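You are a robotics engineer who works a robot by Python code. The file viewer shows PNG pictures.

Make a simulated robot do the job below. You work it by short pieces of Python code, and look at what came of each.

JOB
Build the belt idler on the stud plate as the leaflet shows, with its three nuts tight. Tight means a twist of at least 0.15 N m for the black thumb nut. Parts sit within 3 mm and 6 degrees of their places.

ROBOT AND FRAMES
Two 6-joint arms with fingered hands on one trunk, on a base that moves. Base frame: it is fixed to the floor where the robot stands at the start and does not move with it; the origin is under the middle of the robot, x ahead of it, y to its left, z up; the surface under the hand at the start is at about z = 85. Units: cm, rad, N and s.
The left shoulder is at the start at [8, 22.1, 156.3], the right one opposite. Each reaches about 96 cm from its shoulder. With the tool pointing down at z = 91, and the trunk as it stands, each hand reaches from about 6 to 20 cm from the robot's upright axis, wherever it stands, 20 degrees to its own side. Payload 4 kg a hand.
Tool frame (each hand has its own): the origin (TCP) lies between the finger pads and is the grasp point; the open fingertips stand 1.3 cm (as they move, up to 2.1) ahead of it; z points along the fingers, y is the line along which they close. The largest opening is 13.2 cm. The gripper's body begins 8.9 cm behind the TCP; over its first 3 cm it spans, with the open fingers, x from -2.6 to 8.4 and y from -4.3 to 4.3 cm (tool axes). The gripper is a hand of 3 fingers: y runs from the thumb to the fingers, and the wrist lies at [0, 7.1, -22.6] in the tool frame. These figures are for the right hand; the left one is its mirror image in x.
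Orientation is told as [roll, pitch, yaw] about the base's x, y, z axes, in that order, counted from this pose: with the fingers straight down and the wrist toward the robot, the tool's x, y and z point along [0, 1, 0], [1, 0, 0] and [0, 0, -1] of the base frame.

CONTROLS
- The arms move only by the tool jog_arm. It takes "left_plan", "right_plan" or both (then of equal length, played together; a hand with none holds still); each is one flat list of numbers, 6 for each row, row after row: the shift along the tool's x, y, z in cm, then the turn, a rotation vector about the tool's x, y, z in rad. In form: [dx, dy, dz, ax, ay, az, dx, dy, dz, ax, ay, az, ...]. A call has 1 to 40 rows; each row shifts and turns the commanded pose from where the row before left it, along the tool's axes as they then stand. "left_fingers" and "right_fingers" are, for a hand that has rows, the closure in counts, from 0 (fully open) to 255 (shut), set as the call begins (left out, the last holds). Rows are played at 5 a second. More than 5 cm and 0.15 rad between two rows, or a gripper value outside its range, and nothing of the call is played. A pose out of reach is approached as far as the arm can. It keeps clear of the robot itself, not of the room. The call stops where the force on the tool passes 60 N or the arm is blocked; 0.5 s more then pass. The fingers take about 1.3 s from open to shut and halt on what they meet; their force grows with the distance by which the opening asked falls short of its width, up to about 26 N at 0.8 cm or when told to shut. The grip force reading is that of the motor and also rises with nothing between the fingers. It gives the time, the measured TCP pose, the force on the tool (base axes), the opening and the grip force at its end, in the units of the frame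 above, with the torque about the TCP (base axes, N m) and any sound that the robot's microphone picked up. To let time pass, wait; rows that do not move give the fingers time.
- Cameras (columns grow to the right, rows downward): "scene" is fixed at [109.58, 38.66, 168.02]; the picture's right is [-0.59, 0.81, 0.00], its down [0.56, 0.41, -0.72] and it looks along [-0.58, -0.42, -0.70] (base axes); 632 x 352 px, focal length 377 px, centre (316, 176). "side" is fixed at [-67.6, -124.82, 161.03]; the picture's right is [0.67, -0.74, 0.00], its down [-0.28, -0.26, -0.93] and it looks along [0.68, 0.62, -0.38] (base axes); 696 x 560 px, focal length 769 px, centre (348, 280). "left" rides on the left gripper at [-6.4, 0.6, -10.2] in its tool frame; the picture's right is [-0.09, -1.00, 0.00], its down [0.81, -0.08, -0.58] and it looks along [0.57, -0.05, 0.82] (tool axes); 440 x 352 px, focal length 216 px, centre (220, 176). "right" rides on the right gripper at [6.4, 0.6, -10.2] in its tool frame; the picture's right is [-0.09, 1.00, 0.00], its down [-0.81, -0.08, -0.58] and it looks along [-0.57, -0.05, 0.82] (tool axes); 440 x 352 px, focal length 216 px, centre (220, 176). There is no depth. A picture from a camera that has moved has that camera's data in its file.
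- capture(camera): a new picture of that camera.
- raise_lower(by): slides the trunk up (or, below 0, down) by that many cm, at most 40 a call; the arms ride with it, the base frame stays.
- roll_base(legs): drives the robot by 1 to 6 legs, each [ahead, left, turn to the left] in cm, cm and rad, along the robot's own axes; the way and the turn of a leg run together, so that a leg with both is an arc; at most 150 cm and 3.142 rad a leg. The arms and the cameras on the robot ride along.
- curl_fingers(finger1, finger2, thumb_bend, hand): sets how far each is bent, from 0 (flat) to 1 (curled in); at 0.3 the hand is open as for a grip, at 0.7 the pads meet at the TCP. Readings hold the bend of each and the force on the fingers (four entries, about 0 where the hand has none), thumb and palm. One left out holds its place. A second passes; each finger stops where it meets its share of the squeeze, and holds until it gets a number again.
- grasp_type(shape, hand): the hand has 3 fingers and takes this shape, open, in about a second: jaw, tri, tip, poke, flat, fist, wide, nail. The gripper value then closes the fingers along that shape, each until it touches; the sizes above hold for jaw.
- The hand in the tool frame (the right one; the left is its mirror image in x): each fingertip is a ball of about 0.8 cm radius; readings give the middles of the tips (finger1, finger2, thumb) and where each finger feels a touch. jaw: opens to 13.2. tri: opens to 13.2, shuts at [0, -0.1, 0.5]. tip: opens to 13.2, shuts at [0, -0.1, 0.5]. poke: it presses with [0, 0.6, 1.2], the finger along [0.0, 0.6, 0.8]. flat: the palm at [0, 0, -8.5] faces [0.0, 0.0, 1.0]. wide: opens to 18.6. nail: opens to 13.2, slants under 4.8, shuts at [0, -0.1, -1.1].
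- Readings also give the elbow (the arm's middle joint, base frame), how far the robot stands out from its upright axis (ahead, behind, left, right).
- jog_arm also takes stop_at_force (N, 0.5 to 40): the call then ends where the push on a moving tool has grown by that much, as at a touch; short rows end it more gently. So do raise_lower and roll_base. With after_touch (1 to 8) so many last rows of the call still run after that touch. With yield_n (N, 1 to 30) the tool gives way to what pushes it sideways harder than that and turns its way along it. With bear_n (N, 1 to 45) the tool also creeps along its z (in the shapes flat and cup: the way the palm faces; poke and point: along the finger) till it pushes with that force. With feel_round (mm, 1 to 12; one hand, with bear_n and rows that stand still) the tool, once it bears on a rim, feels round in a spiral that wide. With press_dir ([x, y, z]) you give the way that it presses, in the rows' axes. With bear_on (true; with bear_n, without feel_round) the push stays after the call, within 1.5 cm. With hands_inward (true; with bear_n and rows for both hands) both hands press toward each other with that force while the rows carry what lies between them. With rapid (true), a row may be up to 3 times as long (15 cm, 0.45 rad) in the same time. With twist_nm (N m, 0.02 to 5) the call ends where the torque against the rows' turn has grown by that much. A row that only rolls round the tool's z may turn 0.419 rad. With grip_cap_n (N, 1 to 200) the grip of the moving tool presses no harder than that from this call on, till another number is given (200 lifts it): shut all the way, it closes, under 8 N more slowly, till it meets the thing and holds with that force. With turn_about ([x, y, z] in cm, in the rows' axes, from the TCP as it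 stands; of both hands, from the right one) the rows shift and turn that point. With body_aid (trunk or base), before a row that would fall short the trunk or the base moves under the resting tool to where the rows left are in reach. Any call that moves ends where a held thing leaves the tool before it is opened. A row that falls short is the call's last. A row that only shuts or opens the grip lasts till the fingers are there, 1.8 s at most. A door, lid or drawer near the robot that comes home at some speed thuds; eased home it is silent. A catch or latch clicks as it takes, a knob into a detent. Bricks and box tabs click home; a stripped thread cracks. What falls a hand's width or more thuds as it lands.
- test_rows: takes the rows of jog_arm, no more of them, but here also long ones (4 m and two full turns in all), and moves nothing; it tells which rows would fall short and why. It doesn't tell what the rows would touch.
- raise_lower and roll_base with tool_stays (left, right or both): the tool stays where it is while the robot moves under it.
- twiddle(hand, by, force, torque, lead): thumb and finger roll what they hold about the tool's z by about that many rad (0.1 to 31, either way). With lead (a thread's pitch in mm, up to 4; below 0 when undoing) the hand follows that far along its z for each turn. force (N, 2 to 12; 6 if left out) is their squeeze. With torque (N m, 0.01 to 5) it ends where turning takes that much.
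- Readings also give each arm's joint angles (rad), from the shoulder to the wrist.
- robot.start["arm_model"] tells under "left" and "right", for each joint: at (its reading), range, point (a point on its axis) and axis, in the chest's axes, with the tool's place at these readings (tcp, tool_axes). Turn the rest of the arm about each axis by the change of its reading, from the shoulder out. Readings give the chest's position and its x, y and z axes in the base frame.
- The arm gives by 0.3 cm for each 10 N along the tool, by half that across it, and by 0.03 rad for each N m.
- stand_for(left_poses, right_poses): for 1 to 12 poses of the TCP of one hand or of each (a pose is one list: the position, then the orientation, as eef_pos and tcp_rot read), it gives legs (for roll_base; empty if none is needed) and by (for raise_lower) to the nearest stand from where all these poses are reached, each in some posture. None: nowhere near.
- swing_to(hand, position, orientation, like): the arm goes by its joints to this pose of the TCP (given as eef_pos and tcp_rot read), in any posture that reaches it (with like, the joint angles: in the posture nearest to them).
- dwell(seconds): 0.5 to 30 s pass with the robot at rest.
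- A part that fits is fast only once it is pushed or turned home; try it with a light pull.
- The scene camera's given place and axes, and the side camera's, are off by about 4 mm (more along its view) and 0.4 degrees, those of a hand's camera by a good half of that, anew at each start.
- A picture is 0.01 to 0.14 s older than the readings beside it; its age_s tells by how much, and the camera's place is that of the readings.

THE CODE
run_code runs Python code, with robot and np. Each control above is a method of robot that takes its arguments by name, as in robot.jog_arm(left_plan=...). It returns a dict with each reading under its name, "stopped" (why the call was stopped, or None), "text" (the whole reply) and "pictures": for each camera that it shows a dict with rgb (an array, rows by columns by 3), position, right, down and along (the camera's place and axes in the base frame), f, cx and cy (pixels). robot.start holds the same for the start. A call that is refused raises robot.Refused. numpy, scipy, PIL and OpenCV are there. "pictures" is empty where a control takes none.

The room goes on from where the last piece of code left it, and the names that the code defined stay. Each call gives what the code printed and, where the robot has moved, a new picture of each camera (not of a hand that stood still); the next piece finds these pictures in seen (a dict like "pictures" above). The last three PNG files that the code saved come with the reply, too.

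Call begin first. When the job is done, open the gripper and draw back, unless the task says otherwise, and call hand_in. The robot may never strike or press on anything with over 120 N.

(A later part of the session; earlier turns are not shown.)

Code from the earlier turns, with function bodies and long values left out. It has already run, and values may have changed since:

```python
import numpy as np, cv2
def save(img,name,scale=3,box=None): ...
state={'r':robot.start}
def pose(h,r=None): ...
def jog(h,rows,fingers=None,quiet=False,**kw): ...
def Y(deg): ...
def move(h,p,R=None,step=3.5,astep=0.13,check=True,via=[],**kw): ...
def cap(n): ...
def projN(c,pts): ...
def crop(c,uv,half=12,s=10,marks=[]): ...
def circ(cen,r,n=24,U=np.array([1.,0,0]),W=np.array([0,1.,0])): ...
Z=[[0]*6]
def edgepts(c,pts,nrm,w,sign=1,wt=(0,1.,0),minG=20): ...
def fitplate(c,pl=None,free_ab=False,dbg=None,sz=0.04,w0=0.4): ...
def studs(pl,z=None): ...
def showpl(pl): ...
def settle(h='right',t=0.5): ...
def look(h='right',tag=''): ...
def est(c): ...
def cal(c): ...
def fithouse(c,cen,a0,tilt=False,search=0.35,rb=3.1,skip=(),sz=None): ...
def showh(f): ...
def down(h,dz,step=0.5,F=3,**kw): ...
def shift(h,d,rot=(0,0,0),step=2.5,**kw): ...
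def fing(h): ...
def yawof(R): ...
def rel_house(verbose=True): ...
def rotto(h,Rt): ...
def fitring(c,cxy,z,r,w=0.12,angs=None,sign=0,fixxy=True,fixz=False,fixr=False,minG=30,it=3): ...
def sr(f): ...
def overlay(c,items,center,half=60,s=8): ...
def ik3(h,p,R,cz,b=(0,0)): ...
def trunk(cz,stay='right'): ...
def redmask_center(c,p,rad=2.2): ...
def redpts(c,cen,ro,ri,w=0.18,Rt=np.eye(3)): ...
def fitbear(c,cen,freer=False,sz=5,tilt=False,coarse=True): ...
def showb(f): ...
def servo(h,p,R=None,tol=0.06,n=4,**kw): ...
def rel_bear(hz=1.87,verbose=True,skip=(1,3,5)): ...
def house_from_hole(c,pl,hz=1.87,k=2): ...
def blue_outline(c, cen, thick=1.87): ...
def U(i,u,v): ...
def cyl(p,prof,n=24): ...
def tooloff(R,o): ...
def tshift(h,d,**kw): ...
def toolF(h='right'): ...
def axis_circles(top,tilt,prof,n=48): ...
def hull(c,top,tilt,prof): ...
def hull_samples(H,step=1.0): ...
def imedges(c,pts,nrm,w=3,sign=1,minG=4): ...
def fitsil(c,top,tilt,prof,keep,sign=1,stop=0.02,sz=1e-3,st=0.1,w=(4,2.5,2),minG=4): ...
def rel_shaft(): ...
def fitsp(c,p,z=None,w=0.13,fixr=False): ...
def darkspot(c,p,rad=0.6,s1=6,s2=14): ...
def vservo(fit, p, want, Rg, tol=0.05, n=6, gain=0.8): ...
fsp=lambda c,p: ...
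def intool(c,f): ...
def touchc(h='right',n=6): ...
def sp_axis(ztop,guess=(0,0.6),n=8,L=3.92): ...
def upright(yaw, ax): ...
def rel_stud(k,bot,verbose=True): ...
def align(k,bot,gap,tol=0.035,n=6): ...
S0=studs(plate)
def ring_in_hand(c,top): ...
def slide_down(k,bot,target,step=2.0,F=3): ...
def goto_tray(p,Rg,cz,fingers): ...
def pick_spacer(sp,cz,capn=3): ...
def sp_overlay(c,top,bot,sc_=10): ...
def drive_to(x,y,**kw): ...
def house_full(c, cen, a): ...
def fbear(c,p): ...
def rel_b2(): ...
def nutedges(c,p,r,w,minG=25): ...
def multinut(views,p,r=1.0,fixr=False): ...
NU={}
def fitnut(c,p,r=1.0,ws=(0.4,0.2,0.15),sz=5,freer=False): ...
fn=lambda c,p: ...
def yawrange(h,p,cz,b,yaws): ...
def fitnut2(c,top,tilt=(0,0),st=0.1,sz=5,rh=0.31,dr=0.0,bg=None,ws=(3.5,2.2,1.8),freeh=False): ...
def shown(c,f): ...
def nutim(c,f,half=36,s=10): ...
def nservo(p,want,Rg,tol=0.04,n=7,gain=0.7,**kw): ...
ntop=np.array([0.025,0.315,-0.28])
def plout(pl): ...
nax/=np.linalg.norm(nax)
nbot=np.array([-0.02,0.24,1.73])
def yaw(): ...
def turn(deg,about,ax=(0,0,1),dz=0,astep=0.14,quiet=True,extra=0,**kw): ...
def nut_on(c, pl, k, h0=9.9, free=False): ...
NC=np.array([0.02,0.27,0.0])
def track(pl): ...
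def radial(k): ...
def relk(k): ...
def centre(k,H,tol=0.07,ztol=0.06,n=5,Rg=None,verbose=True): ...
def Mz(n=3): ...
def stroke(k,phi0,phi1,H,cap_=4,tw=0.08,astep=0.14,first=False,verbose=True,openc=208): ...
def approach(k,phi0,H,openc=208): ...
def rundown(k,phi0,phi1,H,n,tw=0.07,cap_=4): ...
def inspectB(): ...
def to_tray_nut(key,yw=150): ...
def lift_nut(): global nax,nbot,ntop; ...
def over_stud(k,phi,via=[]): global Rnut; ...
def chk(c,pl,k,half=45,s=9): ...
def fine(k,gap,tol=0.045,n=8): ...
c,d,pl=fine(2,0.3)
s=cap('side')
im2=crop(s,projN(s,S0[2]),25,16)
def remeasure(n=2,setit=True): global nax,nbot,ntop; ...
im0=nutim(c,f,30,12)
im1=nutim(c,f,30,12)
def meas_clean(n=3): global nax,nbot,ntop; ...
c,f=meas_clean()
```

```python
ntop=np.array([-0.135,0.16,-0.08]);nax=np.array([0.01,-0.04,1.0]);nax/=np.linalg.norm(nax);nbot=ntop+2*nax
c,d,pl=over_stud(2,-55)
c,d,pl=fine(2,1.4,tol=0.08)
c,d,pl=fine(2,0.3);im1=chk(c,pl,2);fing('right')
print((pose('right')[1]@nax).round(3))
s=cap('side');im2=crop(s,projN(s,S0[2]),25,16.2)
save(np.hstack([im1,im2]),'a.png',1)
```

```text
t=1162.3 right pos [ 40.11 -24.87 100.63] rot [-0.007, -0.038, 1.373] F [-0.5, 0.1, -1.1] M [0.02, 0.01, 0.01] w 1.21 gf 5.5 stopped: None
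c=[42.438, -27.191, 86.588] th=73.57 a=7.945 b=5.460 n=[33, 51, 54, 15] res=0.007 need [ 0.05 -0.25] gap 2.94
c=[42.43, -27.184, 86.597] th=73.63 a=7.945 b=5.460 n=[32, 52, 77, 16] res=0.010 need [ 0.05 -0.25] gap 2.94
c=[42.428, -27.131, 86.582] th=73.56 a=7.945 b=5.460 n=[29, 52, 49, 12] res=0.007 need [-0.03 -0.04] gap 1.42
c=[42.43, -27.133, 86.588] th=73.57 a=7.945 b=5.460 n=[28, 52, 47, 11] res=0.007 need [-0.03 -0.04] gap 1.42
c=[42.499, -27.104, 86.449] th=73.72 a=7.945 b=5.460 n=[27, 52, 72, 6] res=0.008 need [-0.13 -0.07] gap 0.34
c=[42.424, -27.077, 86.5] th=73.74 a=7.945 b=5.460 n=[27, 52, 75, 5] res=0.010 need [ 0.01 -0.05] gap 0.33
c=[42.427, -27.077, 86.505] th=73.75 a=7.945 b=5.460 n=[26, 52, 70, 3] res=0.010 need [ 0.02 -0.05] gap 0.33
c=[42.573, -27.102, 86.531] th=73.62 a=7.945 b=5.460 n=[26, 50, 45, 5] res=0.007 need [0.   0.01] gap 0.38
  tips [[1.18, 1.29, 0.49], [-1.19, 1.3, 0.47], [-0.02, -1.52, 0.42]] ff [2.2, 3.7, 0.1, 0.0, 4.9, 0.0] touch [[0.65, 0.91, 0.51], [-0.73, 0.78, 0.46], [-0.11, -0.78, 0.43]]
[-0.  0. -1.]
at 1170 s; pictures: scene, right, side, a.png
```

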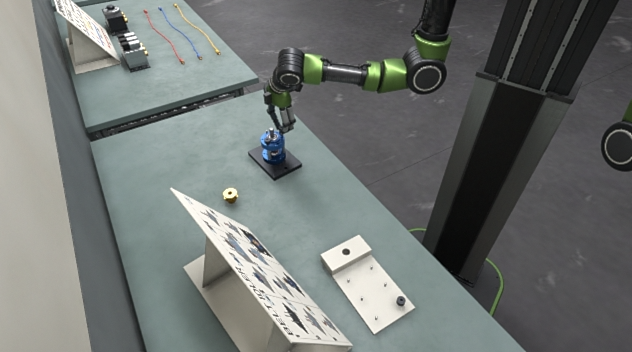

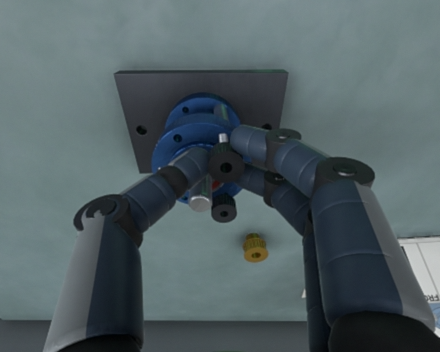

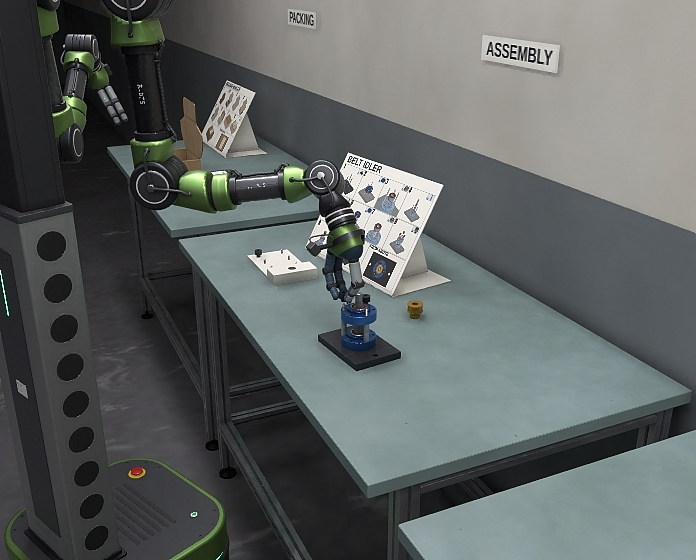

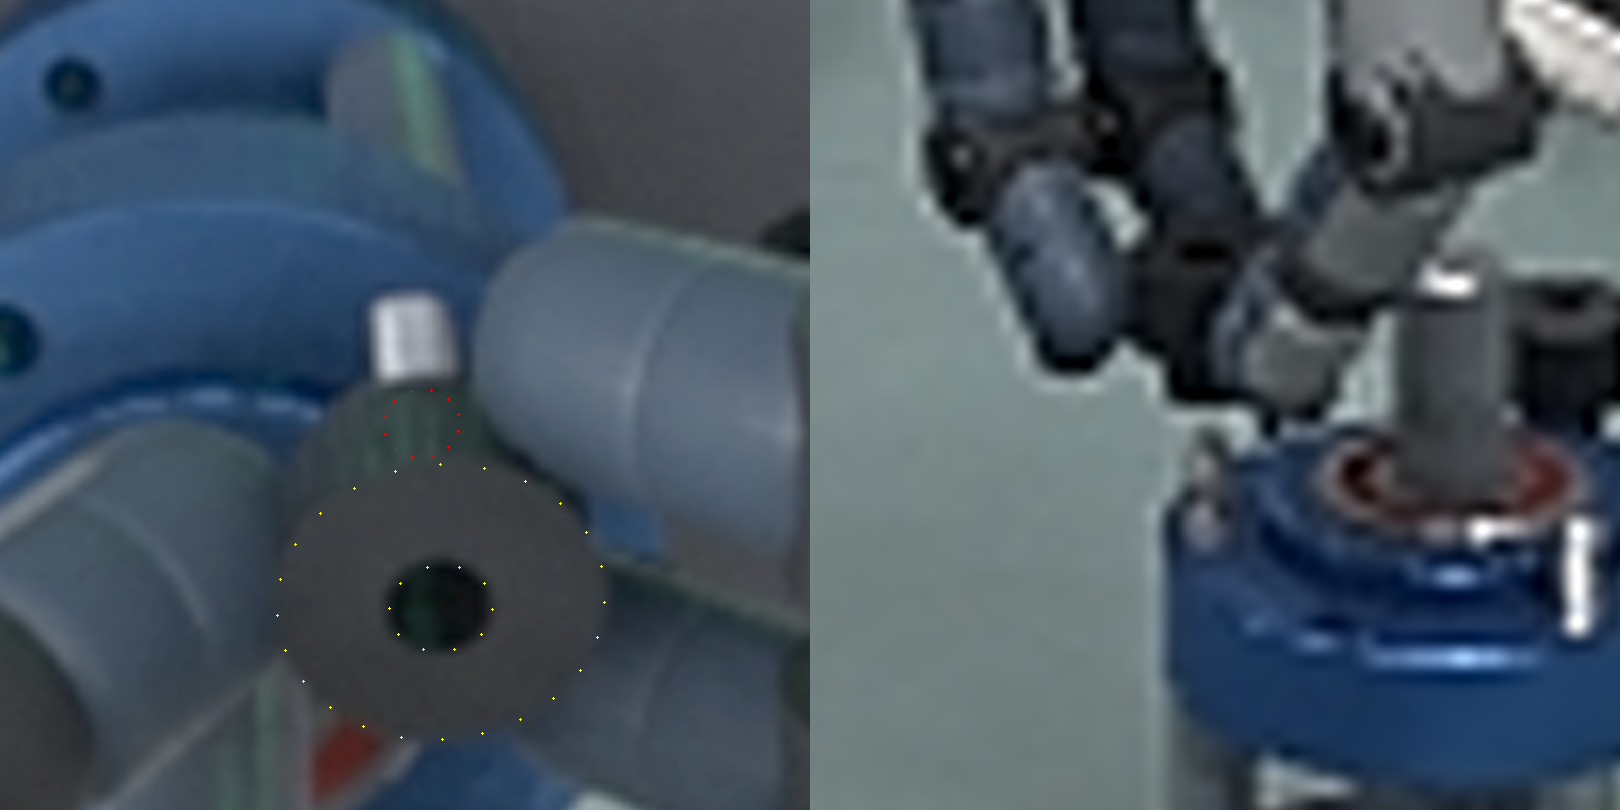

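```python
def put_on(k,depth=0.8):
    c,d,pl=rel_stud(k,nbot)
    for i in range(5):
        rem=-d[2]+depth
        if rem<0.1: break
        r=shift('right',[0.4*np.clip(d[0],-.08,.08),0.4*np.clip(d[1],-.08,.08),-min(rem,0.6)],step=0.06,stop_at_force=2.5)
        c,d,pl=rel_stud(k,nbot);mf=np.array(state['r']['right_mean force']);print('   mean F',mf)
        if r['stopped'] and mf[2]>1.2: break
    fing('right');return c,d,pl
c,d,pl=put_on(2)
s=cap('side');im2=crop(s,projN(s,S0[2]),25,16.2)
save(np.hstack([chk(c,pl,2),im2]),'a.png',1)
```

```text
c=[42.572, -27.099, 86.527] th=73.59 a=7.945 b=5.460 n=[26, 52, 47, 6] res=0.007 need [0.   0.01] gap 0.39
t=1173.2 right pos [ 40.15 -25.13  97.42] rot [-0.007, -0.04, 1.374] F [0.8, -0.1, -0.1] M [-0.01, 0.02, 0.0] w 1.22 gf 5.5 stopped: None
c=[42.445, -27.135, 86.546] th=73.75 a=7.945 b=5.460 n=[25, 51, 53, 6] res=0.008 need [-0.07  0.09] gap -0.29
   mean F [ 0.44  0.17 -0.26]
t=1175.7 right pos [ 40.19 -25.08  96.92] rot [-0.007, -0.042, 1.374] F [0.8, -0.5, 0.2] M [0.0, -0.02, -0.04] w 1.21 gf 6.1 stopped: None
c=[42.523, -27.103, 86.601] th=73.63 a=7.945 b=5.460 n=[24, 52, 48, 2] res=0.008 need [0.01 0.09] gap -0.76
   mean F [ 0.13  0.41 -0.03]
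  tips [[1.18, 1.29, 0.49], [-1.19, 1.3, 0.47], [0.06, -1.38, 0.3]] ff [2.5, 3.7, 0.0, 0.0, 4.6, 0.0] touch [[0.58, 1.02, 0.42], [-0.83, 0.92, 0.54], [-0.14, -0.77, 0.46]]
at 1176 s; pictures: scene, right, side, a.png
```

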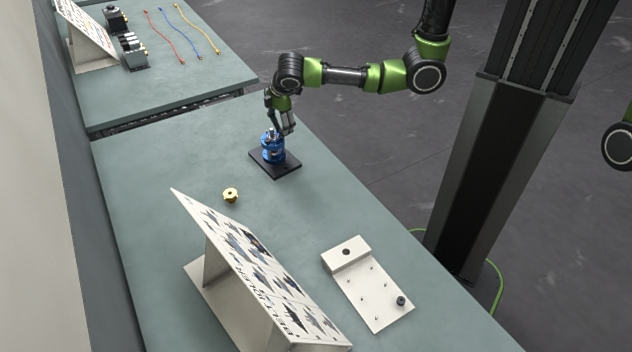

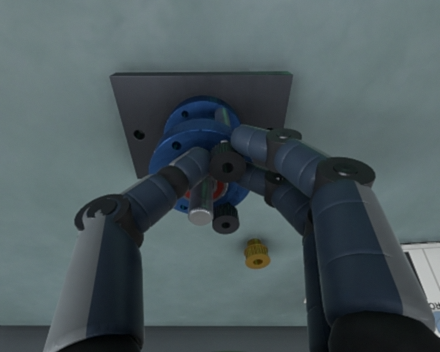

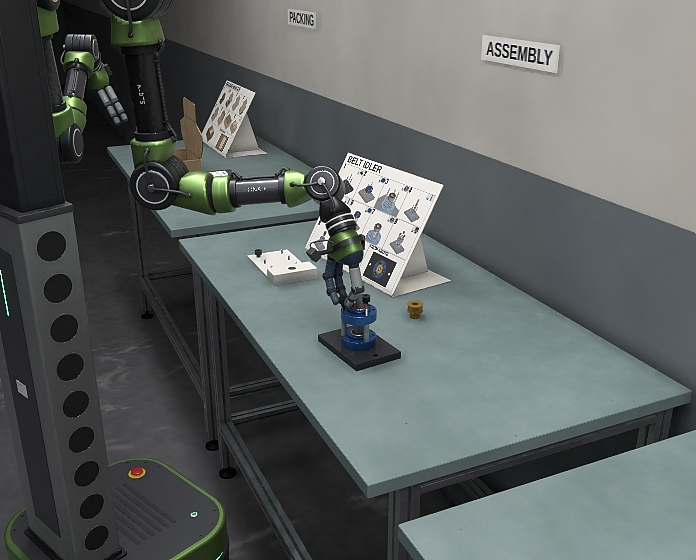

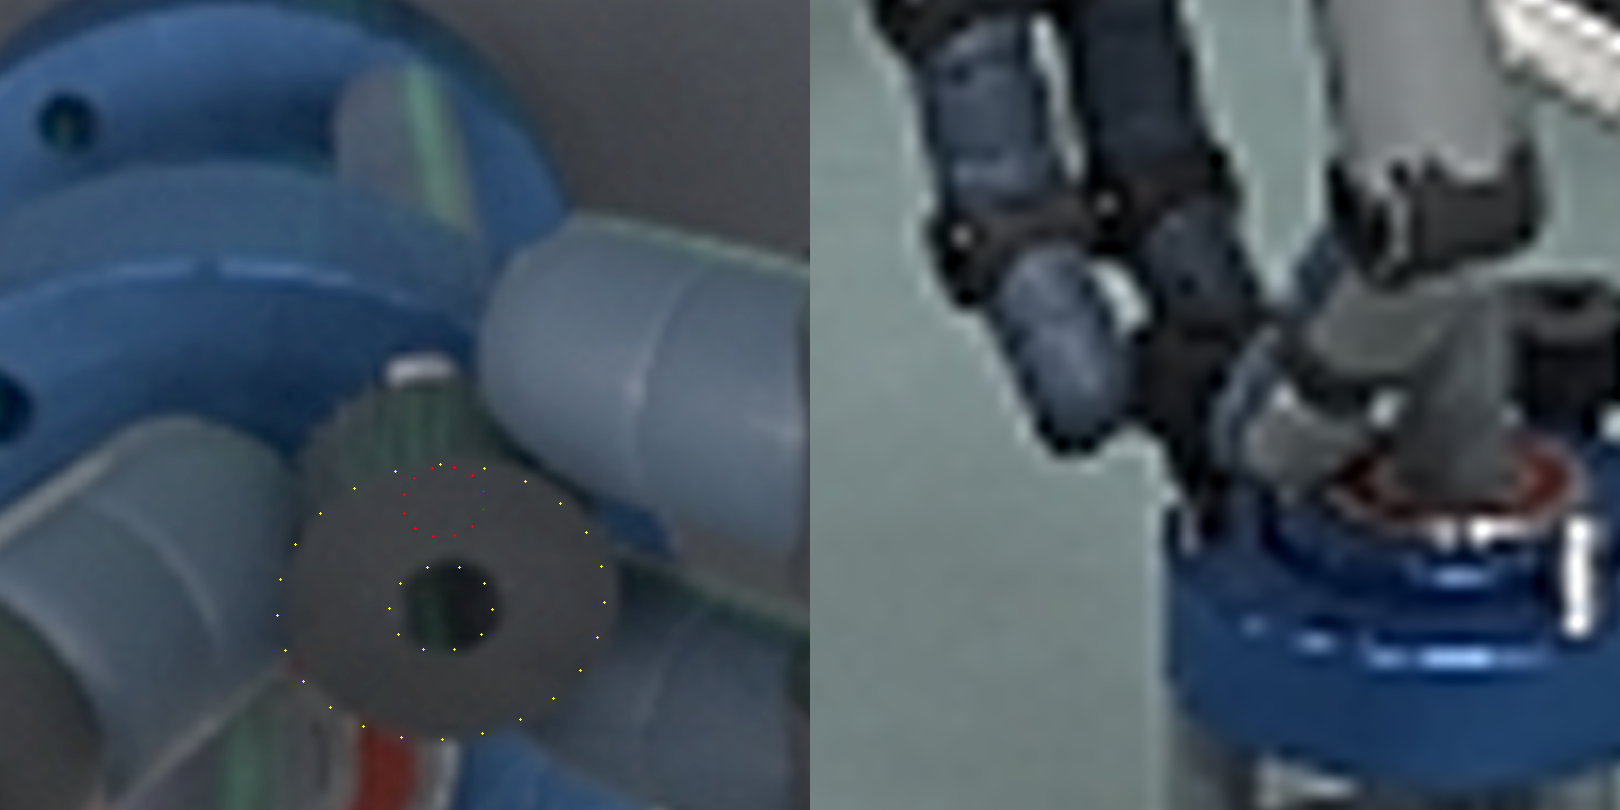

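```python
r=shift('right',[0,0.03,-0.4],step=0.05,stop_at_force=2.0)
c,d,pl=rel_stud(2,nbot);print(state['r']['right_mean force'],'TCP h',c['pe'][2]-pl['c'][2]);fing('right')
r=turn((yaw()-radial(2)+100+180)%360-180,nbot,nax,astep=0.08,quiet=False,twist_nm=0.08)
c,d,pl=rel_stud(2,nbot);print(state['r']['right_mean force'],'TCP h',c['pe'][2]-pl['c'][2],yaw());fing('right')
save(chk(c,pl,2,80,5),'a.png',1)
```

```text
t=1178.8 right pos [ 40.16 -24.91  96.44] rot [-0.008, -0.041, 1.375] F [0.8, -0.2, -0.1] M [-0.01, 0.0, 0.01] w 1.08 gf 5.2 stopped: stopped in row 9 (right hand): the force on the tool changed by as much as was asked; the commanded pose now lies on the row's line, as far along as the tool got
c=[42.474, -26.993, 86.5] th=73.73 a=7.945 b=5.460 n=[22, 49, 66, 2] res=0.007 need [-0.01  0.03] gap -1.17
[1.22, -1.0, 0.26] TCP h 9.9312981551939
  tips [[1.24, 1.13, 0.51], [-1.19, 1.2, 0.51], [0.06, -1.38, 0.3]] ff [1.1, 2.9, 0.0, 0.0, 4.1, 0.1] touch [[0.68, 0.85, 0.39], [-0.89, 0.85, 0.49], [-0.07, -0.83, 0.41]]
t=1182.0 right pos [ 40.03 -24.83  96.56] rot [-0.01, -0.037, 0.589] F [-0.7, -1.0, -0.6] M [-0.02, 0.01, 0.02] w 0.77 gf 6.0 stopped: None
c=[42.395, -27.041, 86.499] th=73.72 a=7.945 b=5.460 n=[52, 15, 73, 17] res=0.008 need [0.   0.08] gap -1.06
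[-0.16, 0.16, -1.03] TCP h 10.043357400409391 33.518031015153156
  tips [[1.24, 0.93, 0.43], [-1.25, 0.97, 0.5], [-0.01, -1.21, 0.42]] ff [2.6, 4.6, 0.0, 0.1, 4.1, 0.0] touch [[0.75, 0.7, 0.37], [-1.12, 0.89, 0.91], [0.02, -0.67, 0.3]]
at 1182 s; pictures: scene, right, side, a.png
```

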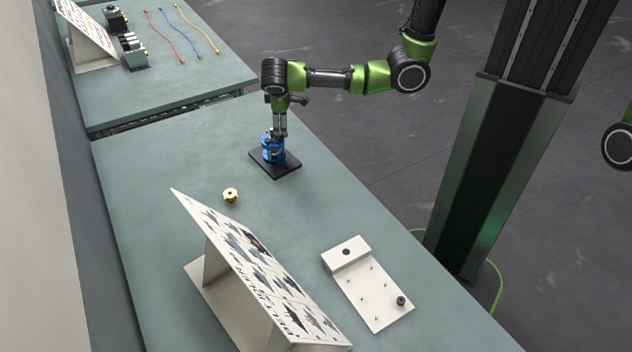

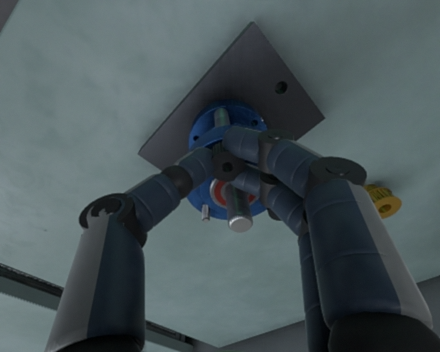

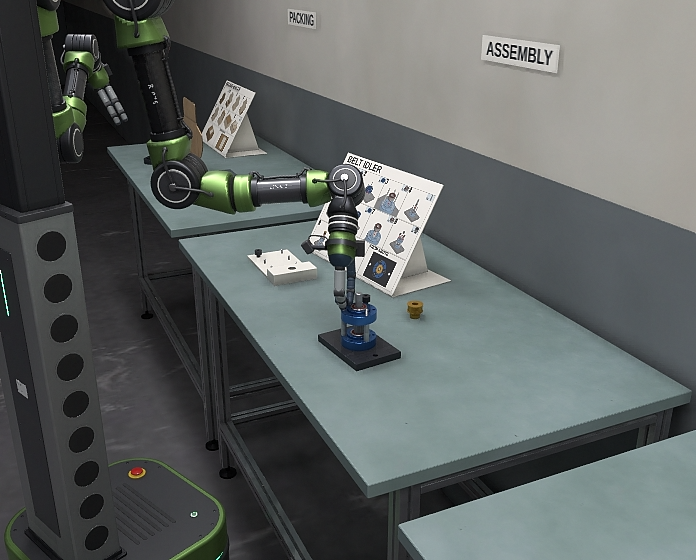

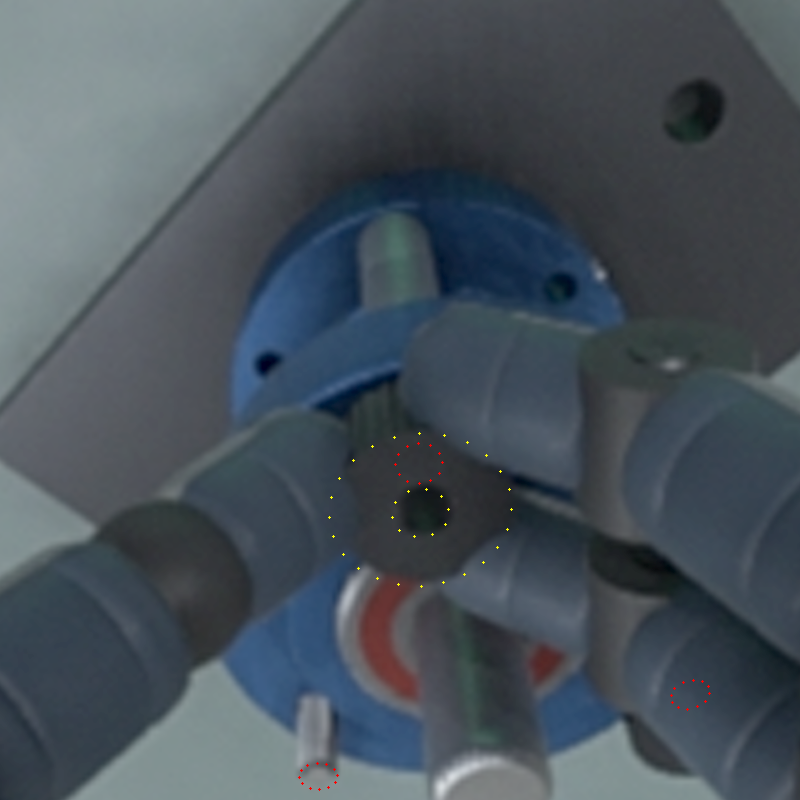

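```python
jog('right',Z*3,fingers=208,quiet=True)
shift('right',[0,0,0.2],quiet=True)
turn(-30,NC)
Rg=Y(radial(2)-70)
c,pl,e,h=centre(2,10.15,Rg=Rg)
f=nut_on(c,pl,2,h0=10.1);print('nut h',f['h'],f['n'])
rundown(2,-43,-100,10.12,10)
```

```text
e [-0.07 -0.08] h 10.167 th 73.67 yaw 63.4
   e [-0.05 -0.07] h 10.168 th 73.66 yaw 63.9
   e [ 0.07 -0.03] h 10.123 th 73.67 yaw 63.9
   e [ 0.07 -0.03] h 10.124 th 73.66 yaw 63.9
   e [-0.03  0.02] h 10.132 th 73.66 yaw 63.9
nut h 10.096884621870698 (2, 30)
t=1197.1 e=[-0.01  0.02] h=10.17 nut=10.14 th=73.52 w=1.19 ff=[2.4, 2.0, 1.9] | turned 57 w=1.27 F=[0.8, 1.4, -0.6] Mz=0.06 touch_z=[0.51, 0.56, 0.29] None 
t=1206.7 e=[0.02 0.01] h=10.10 nut=10.14 th=73.55 w=1.36 ff=[2.1, 2.0, 2.2] | turned 57 w=1.22 F=[0.2, 1.7, 1.3] Mz=0.05 touch_z=[0.44, 1.26, 0.33] stopped in row 8 (right hand): the torque grew by the amount 
Mz [ 0.   -0.06  0.08 -0.32  2.15  0.81]
plate c=[42.439, -27.118, 86.496] th=73.58 a=7.945 b=5.460 n=[52, 11, 72, 14] res=0.007 total turned 113.56023499492917
at 1209 s; pictures: scene, right, side
```

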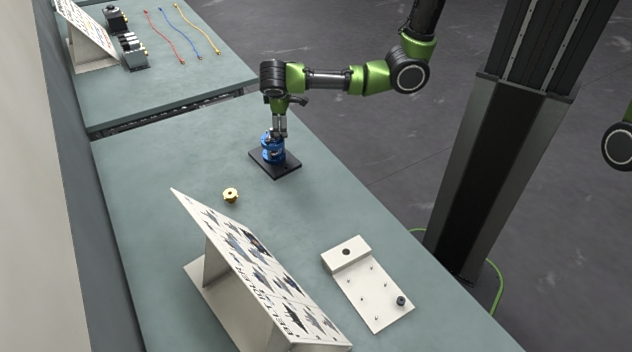

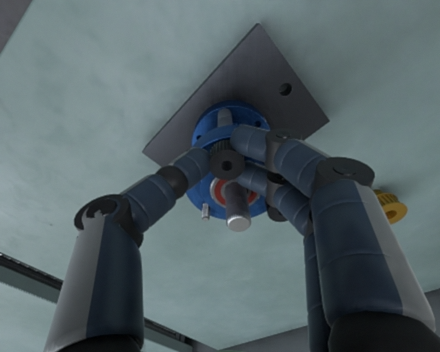

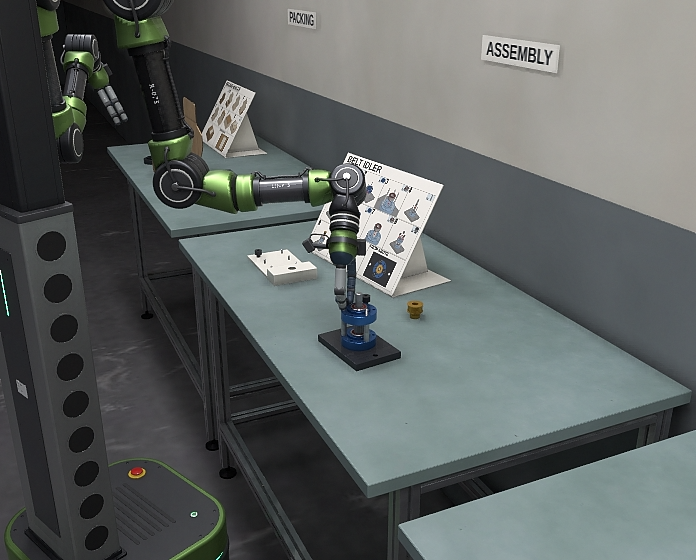

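```python
for i in range(3): settle();fing('right')
c,pl,e,h=relk(2);print(e,h,pose('right')[0],state['r']['right_tcp_rot'])
print('axis in tool',(c['R'].T@(np.r_[pl['c'][:2],pl['c'][2]+8.4]-c['pe'])).round(2))
fb=fitbear(c,pl['c']+[0,0,8.45],coarse=False)
s=cap('side');im2=crop(s,projN(s,S0[2]),25,16)
it=[(projN(c,circ(pl['c']+[0,0,8.4],2.5)),(255,0,0)),(projN(c,circ(pl['c']+[0,0,11.45],0.68)),(255,255,0)),(projN(c,circ(pl['c']+[0,0,7.79],3.8)),(0,255,0))]
save(np.hstack([(255*(crop(c,(230,170),80,5,it)/255.)**0.7).astype(np.uint8),im2]),'a.png',1)
```

```text
tips [[1.17, 1.28, 0.49], [-1.2, 1.37, 0.56], [-0.04, -1.42, 0.42]] ff [2.1, 4.4, 0.0, 0.0, 2.6, 0.0] touch [[0.56, 0.86, 0.51], [-1.36, 1.16, 1.26], [-0.13, -0.77, 0.42]]
  tips [[1.17, 1.28, 0.49], [-1.2, 1.37, 0.56], [-0.04, -1.42, 0.42]] ff [2.0, 4.3, 0.0, 0.0, 2.5, 0.0] touch [[0.59, 0.87, 0.46], [-1.43, 1.14, 1.23], [-0.11, -0.89, 0.4]]
  tips [[1.17, 1.28, 0.49], [-1.2, 1.37, 0.56], [-0.04, -1.42, 0.42]] ff [2.0, 4.4, 0.1, 0.1, 2.6, 0.0] touch [[0.58, 0.88, 0.45], [-1.38, 1.16, 1.21], [-0.14, -0.74, 0.44]]
[-0.02 -0.13] 10.136677577306713 [ 40.06 -24.87  96.63] [0.0, -0.001, 0.592]
axis in tool [-3.13  0.7   1.74]
at 1211 s; pictures: scene, side, a.png
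```

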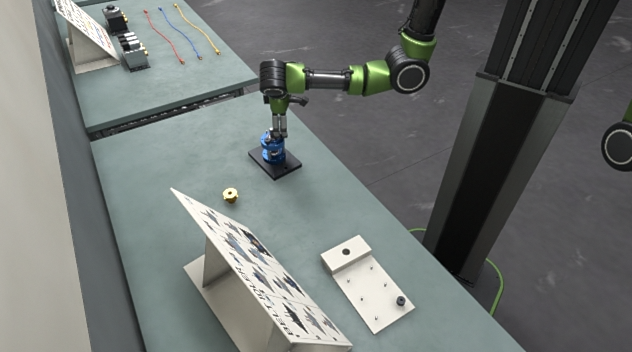

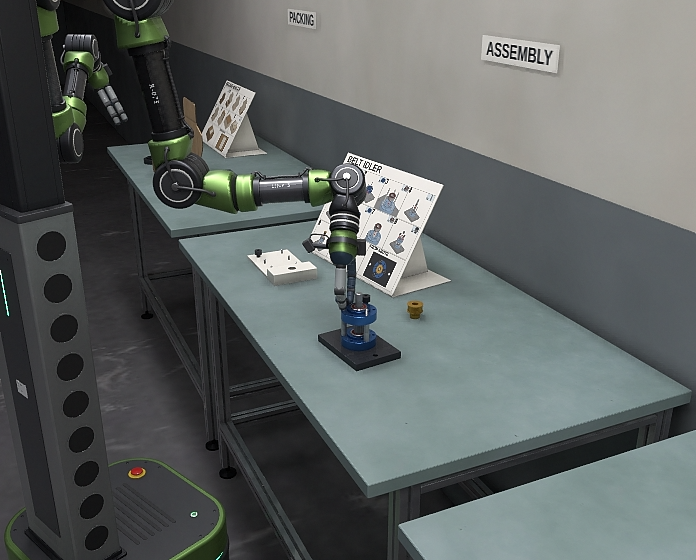

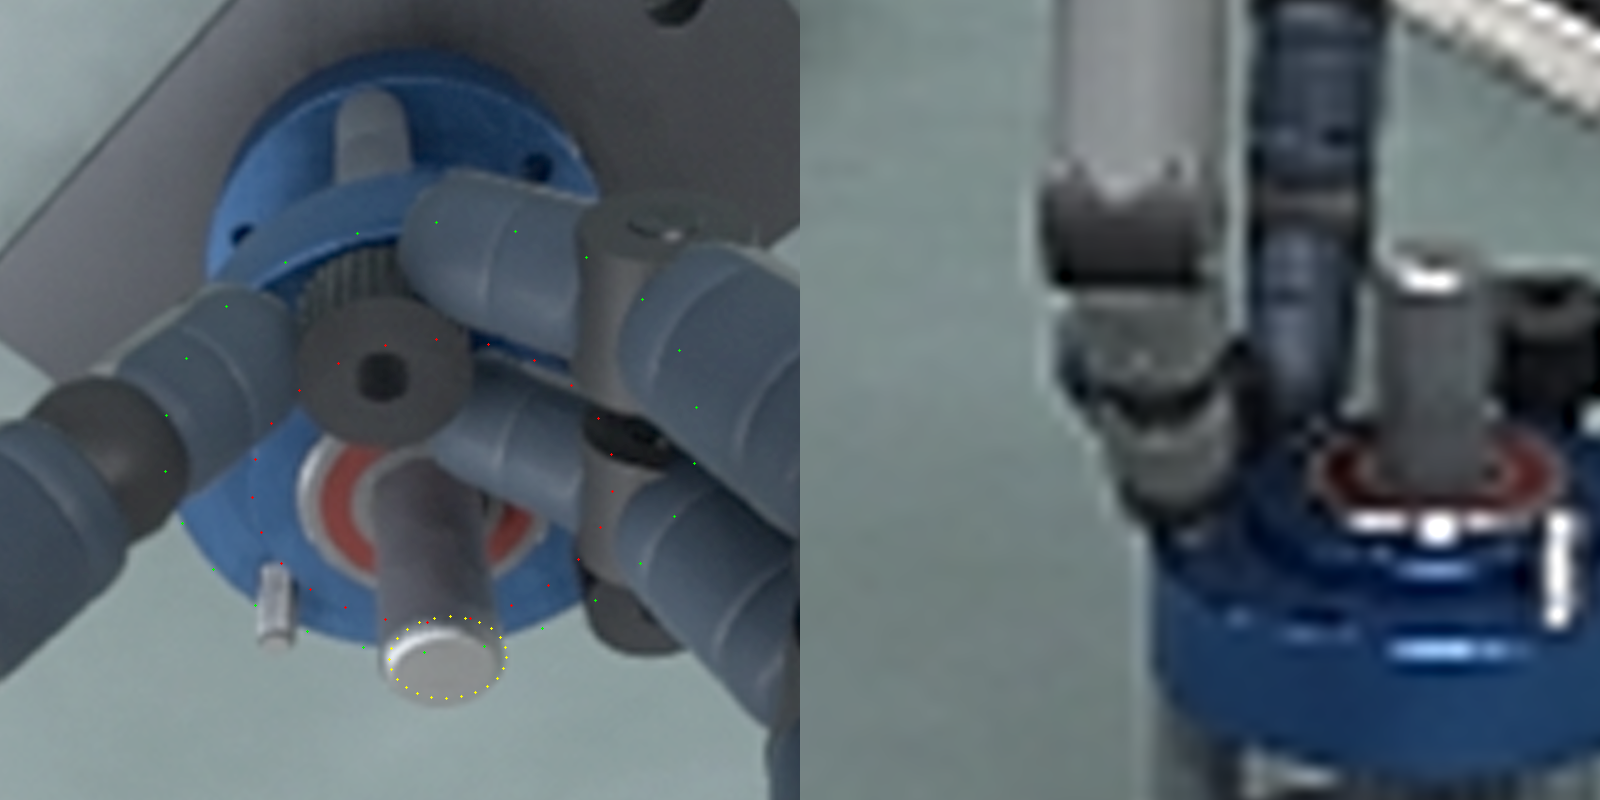

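```python
rundown(2,-41,-88,10.13,14)
```

```text
t=1218.2 e=[ 0.05 -0.04] h=10.16 nut=10.09 th=73.68 w=1.26 ff=[1.5, 2.0, 2.3] | turned 47 w=1.17 F=[0.5, 0.0, -0.3] Mz=0.01 touch_z=[0.47, 0.6, 0.44] None 
t=1228.7 e=[ 0.03 -0.05] h=10.12 nut=10.10 th=73.58 w=1.22 ff=[2.0, 2.3, 4.7] | turned 47 w=1.18 F=[1.0, 2.9, 0.7] Mz=0.03 touch_z=[0.67, 0.51, 0.42] None 
t=1236.4 e=[0.05 0.04] h=10.14 nut=10.11 th=73.82 w=1.23 ff=[2.3, 2.4, 2.8] | turned 47 w=1.05 F=[-0.1, 1.7, 0.6] Mz=0.02 touch_z=[0.6, 0.58, 0.46] None 
t=1246.3 e=[-0.   -0.08] h=10.13 nut=10.08 th=73.57 w=1.1 ff=[2.7, 1.9, 5.3] | turned 47 w=0.99 F=[-2.5, 2.7, 0.9] Mz=0.05 touch_z=[0.49, 0.63, 0.38] None 
t=1256.1 e=[0.13 0.05] h=10.16 nut=10.04 th=73.66 w=1.15 ff=[3.2, 0.9, 9.2] | turned 46 w=1.13 F=[-4.5, 0.8, -0.3] Mz=0.03 touch_z=[0.41, 0.36, 0.58] None 
t=1266.4 e=[ 0.01 -0.06] h=10.15 nut=10.05 th=73.61 w=1.37 ff=[2.9, 1.6, 2.1] | turned 46 w=1.37 F=[-0.1, 1.1, 0.0] Mz=0.02 touch_z=[0.59, 0.48, 0.31] None 
t=1274.0 e=[-0.02 -0.06] h=10.14 nut=10.04 th=73.63 w=1.22 ff=[2.2, 1.6, 2.8] | turned 47 w=1.09 F=[1.3, 1.4, 1.1] Mz=0.02 touch_z=[0.56, 0.42, 0.46] None 
t=1281.5 e=[0.02 0.03] h=10.12 nut=10.01 th=73.58 w=1.18 ff=[2.5, 2.2, 3.6] | turned 47 w=1.14 F=[1.8, 0.7, 0.1] Mz=0.01 touch_z=[0.54, 0.59, 0.37] None 
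t=1290.6 e=[-0.04 -0.1 ] h=10.15 nut=10.05 th=73.75 w=1.09 ff=[2.0, 1.8, 4.7] | turned 47 w=1.06 F=[0.4, -0.7, -0.6] Mz=-0.04 touch_z=[0.57, 0.59, 0.41] None 
t=1300.5 e=[-0.09  0.06] h=10.11 nut=10.01 th=73.69 w=1.39 ff=[1.5, 2.1, 1.8] | turned 47 w=1.4 F=[-0.5, 0.0, 0.0] Mz=-0.02 touch_z=[0.48, 0.5, 0.4] None 
t=1308.3 e=[0.04 0.03] h=10.12 nut=10.01 th=73.50 w=1.6 ff=[1.3, 2.0, 1.0] | turned 47 w=1.53 F=[0.6, 3.8, -0.1] Mz=0.02 touch_z=[0.45, 0.57, 0.37] None 
t=1316.5 e=[ 0.04 -0.02] h=10.12 nut=9.99 th=73.68 w=1.24 ff=[1.4, 2.5, 2.7] | turned 46 w=1.14 F=[-0.9, 2.3, 0.1] Mz=0.02 touch_z=[0.56, 0.5, 0.35] None 
t=1323.4 e=[-0.05 -0.01] h=10.17 nut=9.96 th=73.70 w=1.12 ff=[2.0, 1.8, 3.8] | turned 47 w=1.3 F=[1.8, 0.2, -0.3] Mz=-0.01 touch_z=[0.52, 0.54, 0.32] None 
t=1330.0 e=[-0.03 -0.02] h=10.14 nut=9.95 th=73.59 w=0.98 ff=[2.8, 2.6, 4.7] | turned 47 w=1.04 F=[1.3, 1.1, 0.2] Mz=0.01 touch_z=[0.5, 0.56, 0.45] None 
Mz [0.01 0.   0.02 0.96 0.48 0.83]
plate c=[42.476, -27.039, 86.473] th=73.66 a=7.945 b=5.460 n=[52, 20, 72, 4] res=0.005 total turned 768.1072201523815
at 1332 s; pictures: scene, right, side
```

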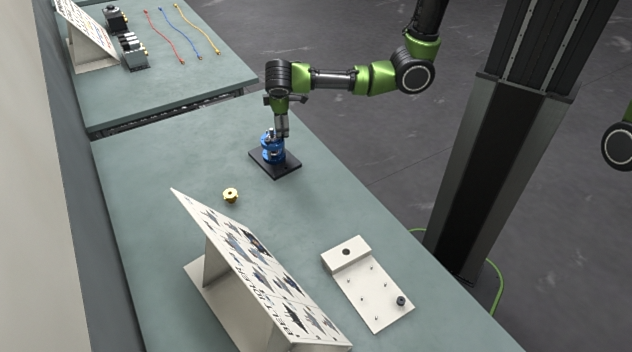

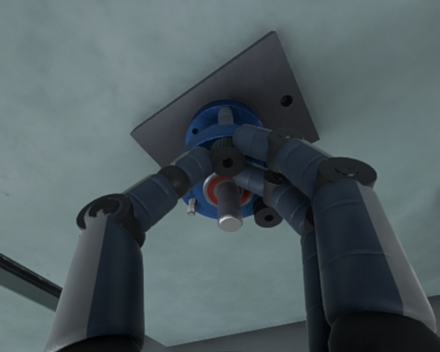

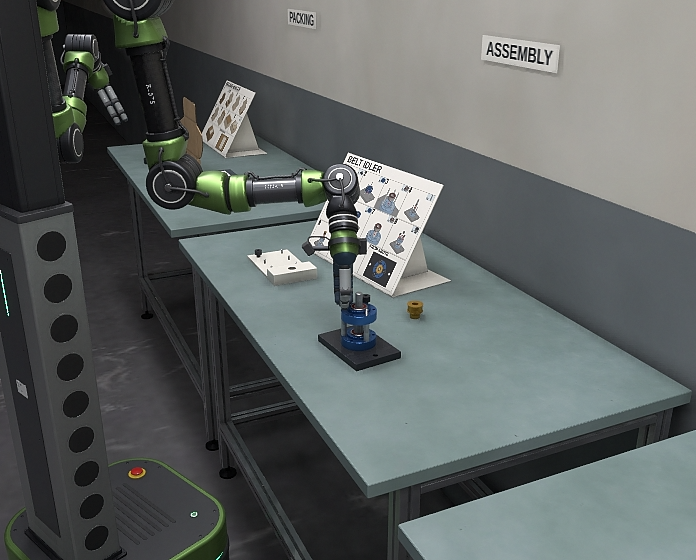

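```python
rundown(2,-41,-88,10.08,20)
```

```text
t=1341.9 e=[-0.05 -0.05] h=10.13 nut=9.98 th=73.57 w=1.41 ff=[1.5, 1.5, 1.4] | turned 47 w=1.42 F=[-0.2, 0.3, -0.4] Mz=0.0 touch_z=[0.53, 0.51, 0.33] None 
t=1348.9 e=[ 0.05 -0.02] h=10.10 nut=9.95 th=73.67 w=0.99 ff=[2.1, 3.0, 4.6] | turned 47 w=0.96 F=[-1.8, 1.2, 0.8] Mz=0.0 touch_z=[0.64, 0.58, 0.4] None 
t=1356.9 e=[0.02 0.01] h=10.13 nut=9.91 th=73.71 w=1.16 ff=[2.3, 1.7, 2.3] | turned 47 w=1.24 F=[1.5, -0.3, -0.7] Mz=0.03 touch_z=[0.59, 0.42, 0.4] None 
t=1366.3 e=[-0.02 -0.  ] h=10.14 nut=9.90 th=73.62 w=1.09 ff=[2.5, 2.9, 4.4] | turned 47 w=1.04 F=[0.2, -0.3, 1.3] Mz=0.03 touch_z=[0.43, 0.44, 0.38] None 
t=1373.3 e=[ 0.03 -0.02] h=10.12 nut=9.91 th=73.64 w=0.99 ff=[2.5, 2.7, 5.4] | turned 47 w=1.01 F=[-0.5, 1.6, 0.8] Mz=0.0 touch_z=[0.48, 0.61, 0.36] None 
t=1380.3 e=[0.06 0.01] h=10.07 nut=9.90 th=73.67 w=1.1 ff=[2.8, 2.1, 6.3] | turned 47 w=1.07 F=[-1.9, 1.7, -0.4] Mz=0.03 touch_z=[0.64, 0.49, 0.39] None 
t=1389.8 e=[ 0.14 -0.02] h=10.09 nut=9.88 th=73.59 w=0.95 ff=[3.2, 1.8, 8.7] | turned 47 w=0.89 F=[-3.5, 0.9, 0.9] Mz=0.0 touch_z=[0.55, 0.5, 0.44] None 
t=1400.0 e=[-0.09 -0.08] h=10.10 nut=9.85 th=73.65 w=1.38 ff=[2.2, 1.6, 1.8] | turned 46 w=1.37 F=[0.8, 2.7, 0.4] Mz=0.04 touch_z=[0.51, 0.55, 0.27] None 
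t=1408.8 e=[ 0.14 -0.04] h=10.12 nut=9.90 th=73.61 w=1.2 ff=[3.9, 1.2, 4.6] | turned 47 w=1.23 F=[-4.0, -0.4, 1.0] Mz=0.06 touch_z=[0.46, 0.5, 0.34] None 
t=1416.9 e=[ 0.03 -0.06] h=10.14 nut=9.87 th=73.60 w=1.23 ff=[1.7, 1.6, 3.5] | turned 47 w=1.22 F=[-0.2, 2.2, 0.5] Mz=0.02 touch_z=[0.52, 0.55, 0.37] None 
t=1425.0 e=[ 0.04 -0.03] h=10.12 nut=9.82 th=73.68 w=1.27 ff=[1.6, 1.4, 3.3] | turned 47 w=1.2 F=[-2.2, 2.0, 0.7] Mz=-0.02 touch_z=[0.48, 0.5, 0.29] None 
t=1434.5 e=[ 0.08 -0.02] h=10.08 nut=9.85 th=73.56 w=0.88 ff=[2.1, 0.8, 9.0] | turned 47 w=0.89 F=[-3.6, -0.6, 0.3] Mz=0.02 touch_z=[0.53, 0.47, 0.58] None 
t=1444.2 e=[ 0.13 -0.02] h=10.07 nut=9.83 th=73.70 w=0.89 ff=[2.8, 2.4, 6.0] | turned 46 w=0.91 F=[-1.3, 1.5, 1.3] Mz=0.03 touch_z=[0.53, 0.46, 0.45] None 
t=1452.9 e=[-0.   -0.06] h=10.15 nut=9.81 th=73.13 w=1.1 ff=[3.1, 2.2, 6.2] | turned 47 w=1.1 F=[-1.7, -0.6, 1.2] Mz=0.05 touch_z=[0.55, 0.55, 0.45] None 
t=1462.6 e=[ 0.08 -0.  ] h=10.09 nut=9.80 th=73.08 w=1.06 ff=[2.5, 1.6, 8.9] | turned 46 w=1.02 F=[-4.0, -0.2, 0.0] Mz=0.04 touch_z=[0.47, 0.5, 0.45] None 
t=1471.7 e=[ 0. -0.] h=10.14 nut=9.77 th=72.97 w=1.17 ff=[3.1, 1.3, 7.2] | turned 47 w=1.11 F=[-1.1, 1.5, -0.3] Mz=0.01 touch_z=[0.52, 0.5, 0.41] None 
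t=1481.2 e=[0.13 0.02] h=10.03 nut=9.81 th=73.07 w=1.01 ff=[2.5, 0.9, 8.1] | turned 47 w=0.91 F=[-4.0, -0.8, -0.2] Mz=0.05 touch_z=[0.49, 0.46, 0.39] None 
t=1491.1 e=[-0.03  0.01] h=10.09 nut=9.77 th=73.15 w=1.31 ff=[2.0, 1.9, 2.5] | turned 44 w=1.15 F=[-1.1, 3.1, -0.2] Mz=0.09 touch_z=[0.47, 0.57, 0.43] stopped in row 6 (right hand): the torque grew by the amount 
Mz [ 0.02  0.01  0.04 -1.05  2.01  0.81]
plate c=[42.647, -27.134, 86.558] th=73.10 a=7.945 b=5.460 n=[52, 23, 73, 1] res=0.004 total turned 1606.8601364443934
at 1493 s; pictures: scene, side
```

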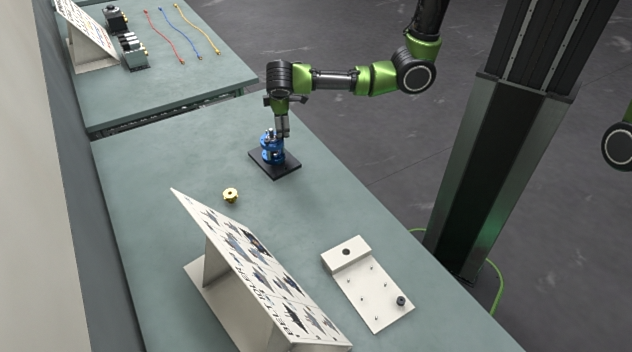

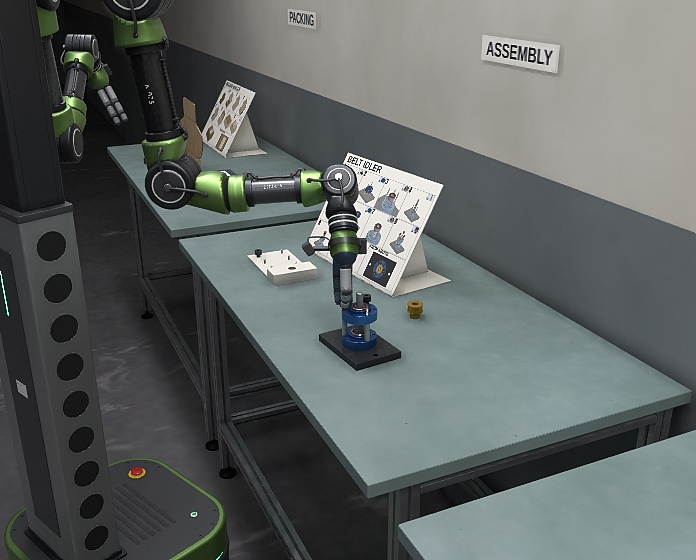

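```python
for i in range(3):
    r,dn=stroke(2,-41,-88,10.08,cap_=5,tw=0.07)
    print(Mz(2).round(3))
    if r['stopped'] and dn<30: break
c,pl,e,h=relk(2);print(showpl(pl))
```

```text
t=1502.9 e=[ 0.19 -0.08] h=10.04 nut=9.73 th=73.16 w=1.68 ff=[4.6, 0.8, 1.1] | turned 47 w=1.49 F=[-3.6, 3.7, 0.2] Mz=0.06 touch_z=[0.49, 0.53, 0.31] None 
[ 0.01  0.    0.07 -3.25  3.98  0.06]
t=1515.5 e=[0.03 0.01] h=10.09 nut=9.78 th=73.21 w=1.31 ff=[2.7, 1.8, 3.2] | turned 33 w=1.25 F=[-1.1, 1.5, 0.9] Mz=0.04 touch_z=[0.53, 0.5, 0.43] stopped in row 5 (right hand): the torque grew by the amount 
[ 0.01  0.02  0.05 -2.02  1.76  0.29]
t=1523.5 e=[-0.02  0.06] h=10.10 nut=9.74 th=73.11 w=1.39 ff=[2.1, 2.1, 1.9] | turned 43 w=1.26 F=[-1.8, 1.7, 1.7] Mz=0.07 touch_z=[0.34, 0.6, 0.28] stopped in row 6 (right hand): the torque grew by the amount 
[ 0.03 -0.01  0.06 -0.77  1.65  0.58]
c=[42.649, -27.138, 86.449] th=73.17 a=7.945 b=5.460 n=[52, 24, 62, 0] res=0.005
at 1525 s; pictures: scene, side
```

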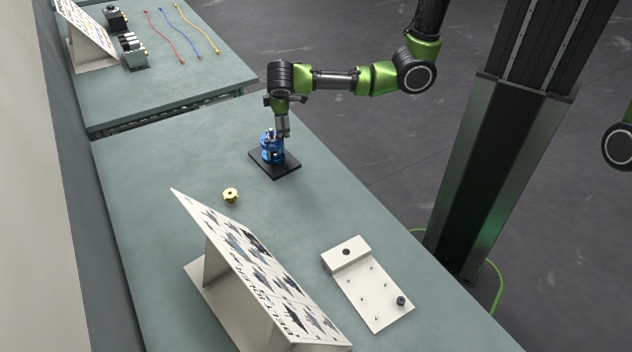

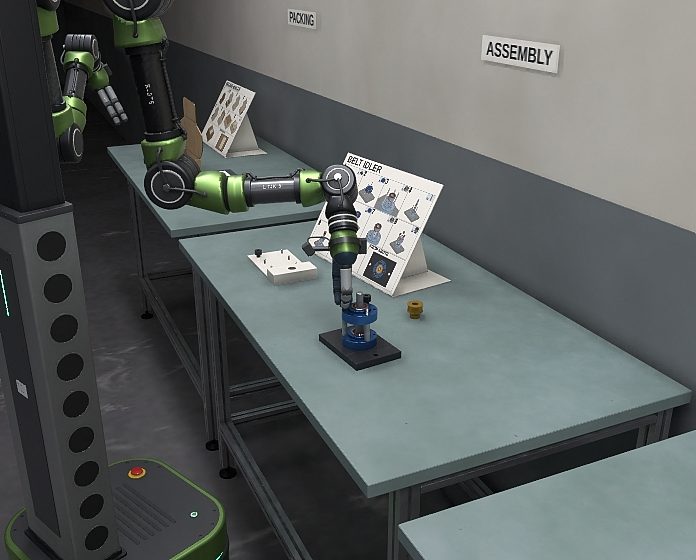

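```python
jog('right',Z*3,fingers=200,quiet=True)
shift('right',[0,0,3.5],step=0.7,quiet=True,stop_at_force=4)
shift('right',[0,0,4],quiet=True)
Rg=Y(145);n_=NU['n3'][:3]
move('right',[60,18,101],Y(125),via=[([50,-8,104],Y(85))],quiet=True)
trunk(150)
move('right',np.r_[n_[:2],90.5]-Rg@np.array([0,0.28,0]),Rg,via=[([n_[0]-1,n_[1]-2,96],Rg)],fingers=195,quiet=True)
c,f=nservo(n_,[0.0,0.26,1.3],Rg,tol=0.07,n=4)
c,f=nservo(f['c'],[0.0,0.26,-0.12],Rg,tol=0.04,n=8)
print(shown(c,f))
r=jog('right',Z*8,fingers=255,grip_cap_n=8);fing('right')
c=look();f=fitnut2(c,f['c']);print(shown(c,f))
save(nutim(c,f,50,8),'a.png',1)
```

```text
chest [12.44, 31.43, 150.3] elbow [25.46, 11.32, 112.97] stopped None
  ns [0.01 0.33 3.08] 104 pe [64.66 29.72 90.54]
  ns [0.07 0.24 1.14] 115 pe [64.57 29.77 88.62]
  ns [0.   0.19 1.29] 114 pe [64.5  29.93 88.82]
  ns [0.   0.19 1.29] 113 pe [64.51 29.93 88.81]
  ns [ 0.04  0.27 -0.12] 112 pe [64.7  29.73 87.45]
nut [64.45 29.85 87.56] intool [ 0.04  0.27 -0.12] axis(tool) [ 0.01 -0.    1.  ] tilt [-0.6  0.2] rh 0.318 n 121/30 inl 112 res 0.06
t=1544.8 right pos [64.69 29.73 87.48] rot [-0.001, 0.001, 2.533] F [0.3, -0.2, 0.1] M [0.01, -0.02, -0.02] w 1.2 gf 8.7 stopped: None
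  tips [[1.24, 1.5, 0.49], [-1.18, 1.37, 0.54], [0.01, -1.32, 0.37]] ff [4.9, 2.6, 0.0, 0.1, 7.2, 0.0] touch [[0.77, 1.04, 0.53], [-0.63, 0.99, 0.43], [0.09, -0.61, 0.41]]
nut [64.4  29.9  87.68] intool [ 0.02  0.35 -0.24] axis(tool) [ 0.01 -0.03  1.  ] tilt [-1.3 -1.2] rh 0.311 n 53/30 inl 51 res 0.08
at 1545 s; pictures: scene, right, left, side, a.png
```

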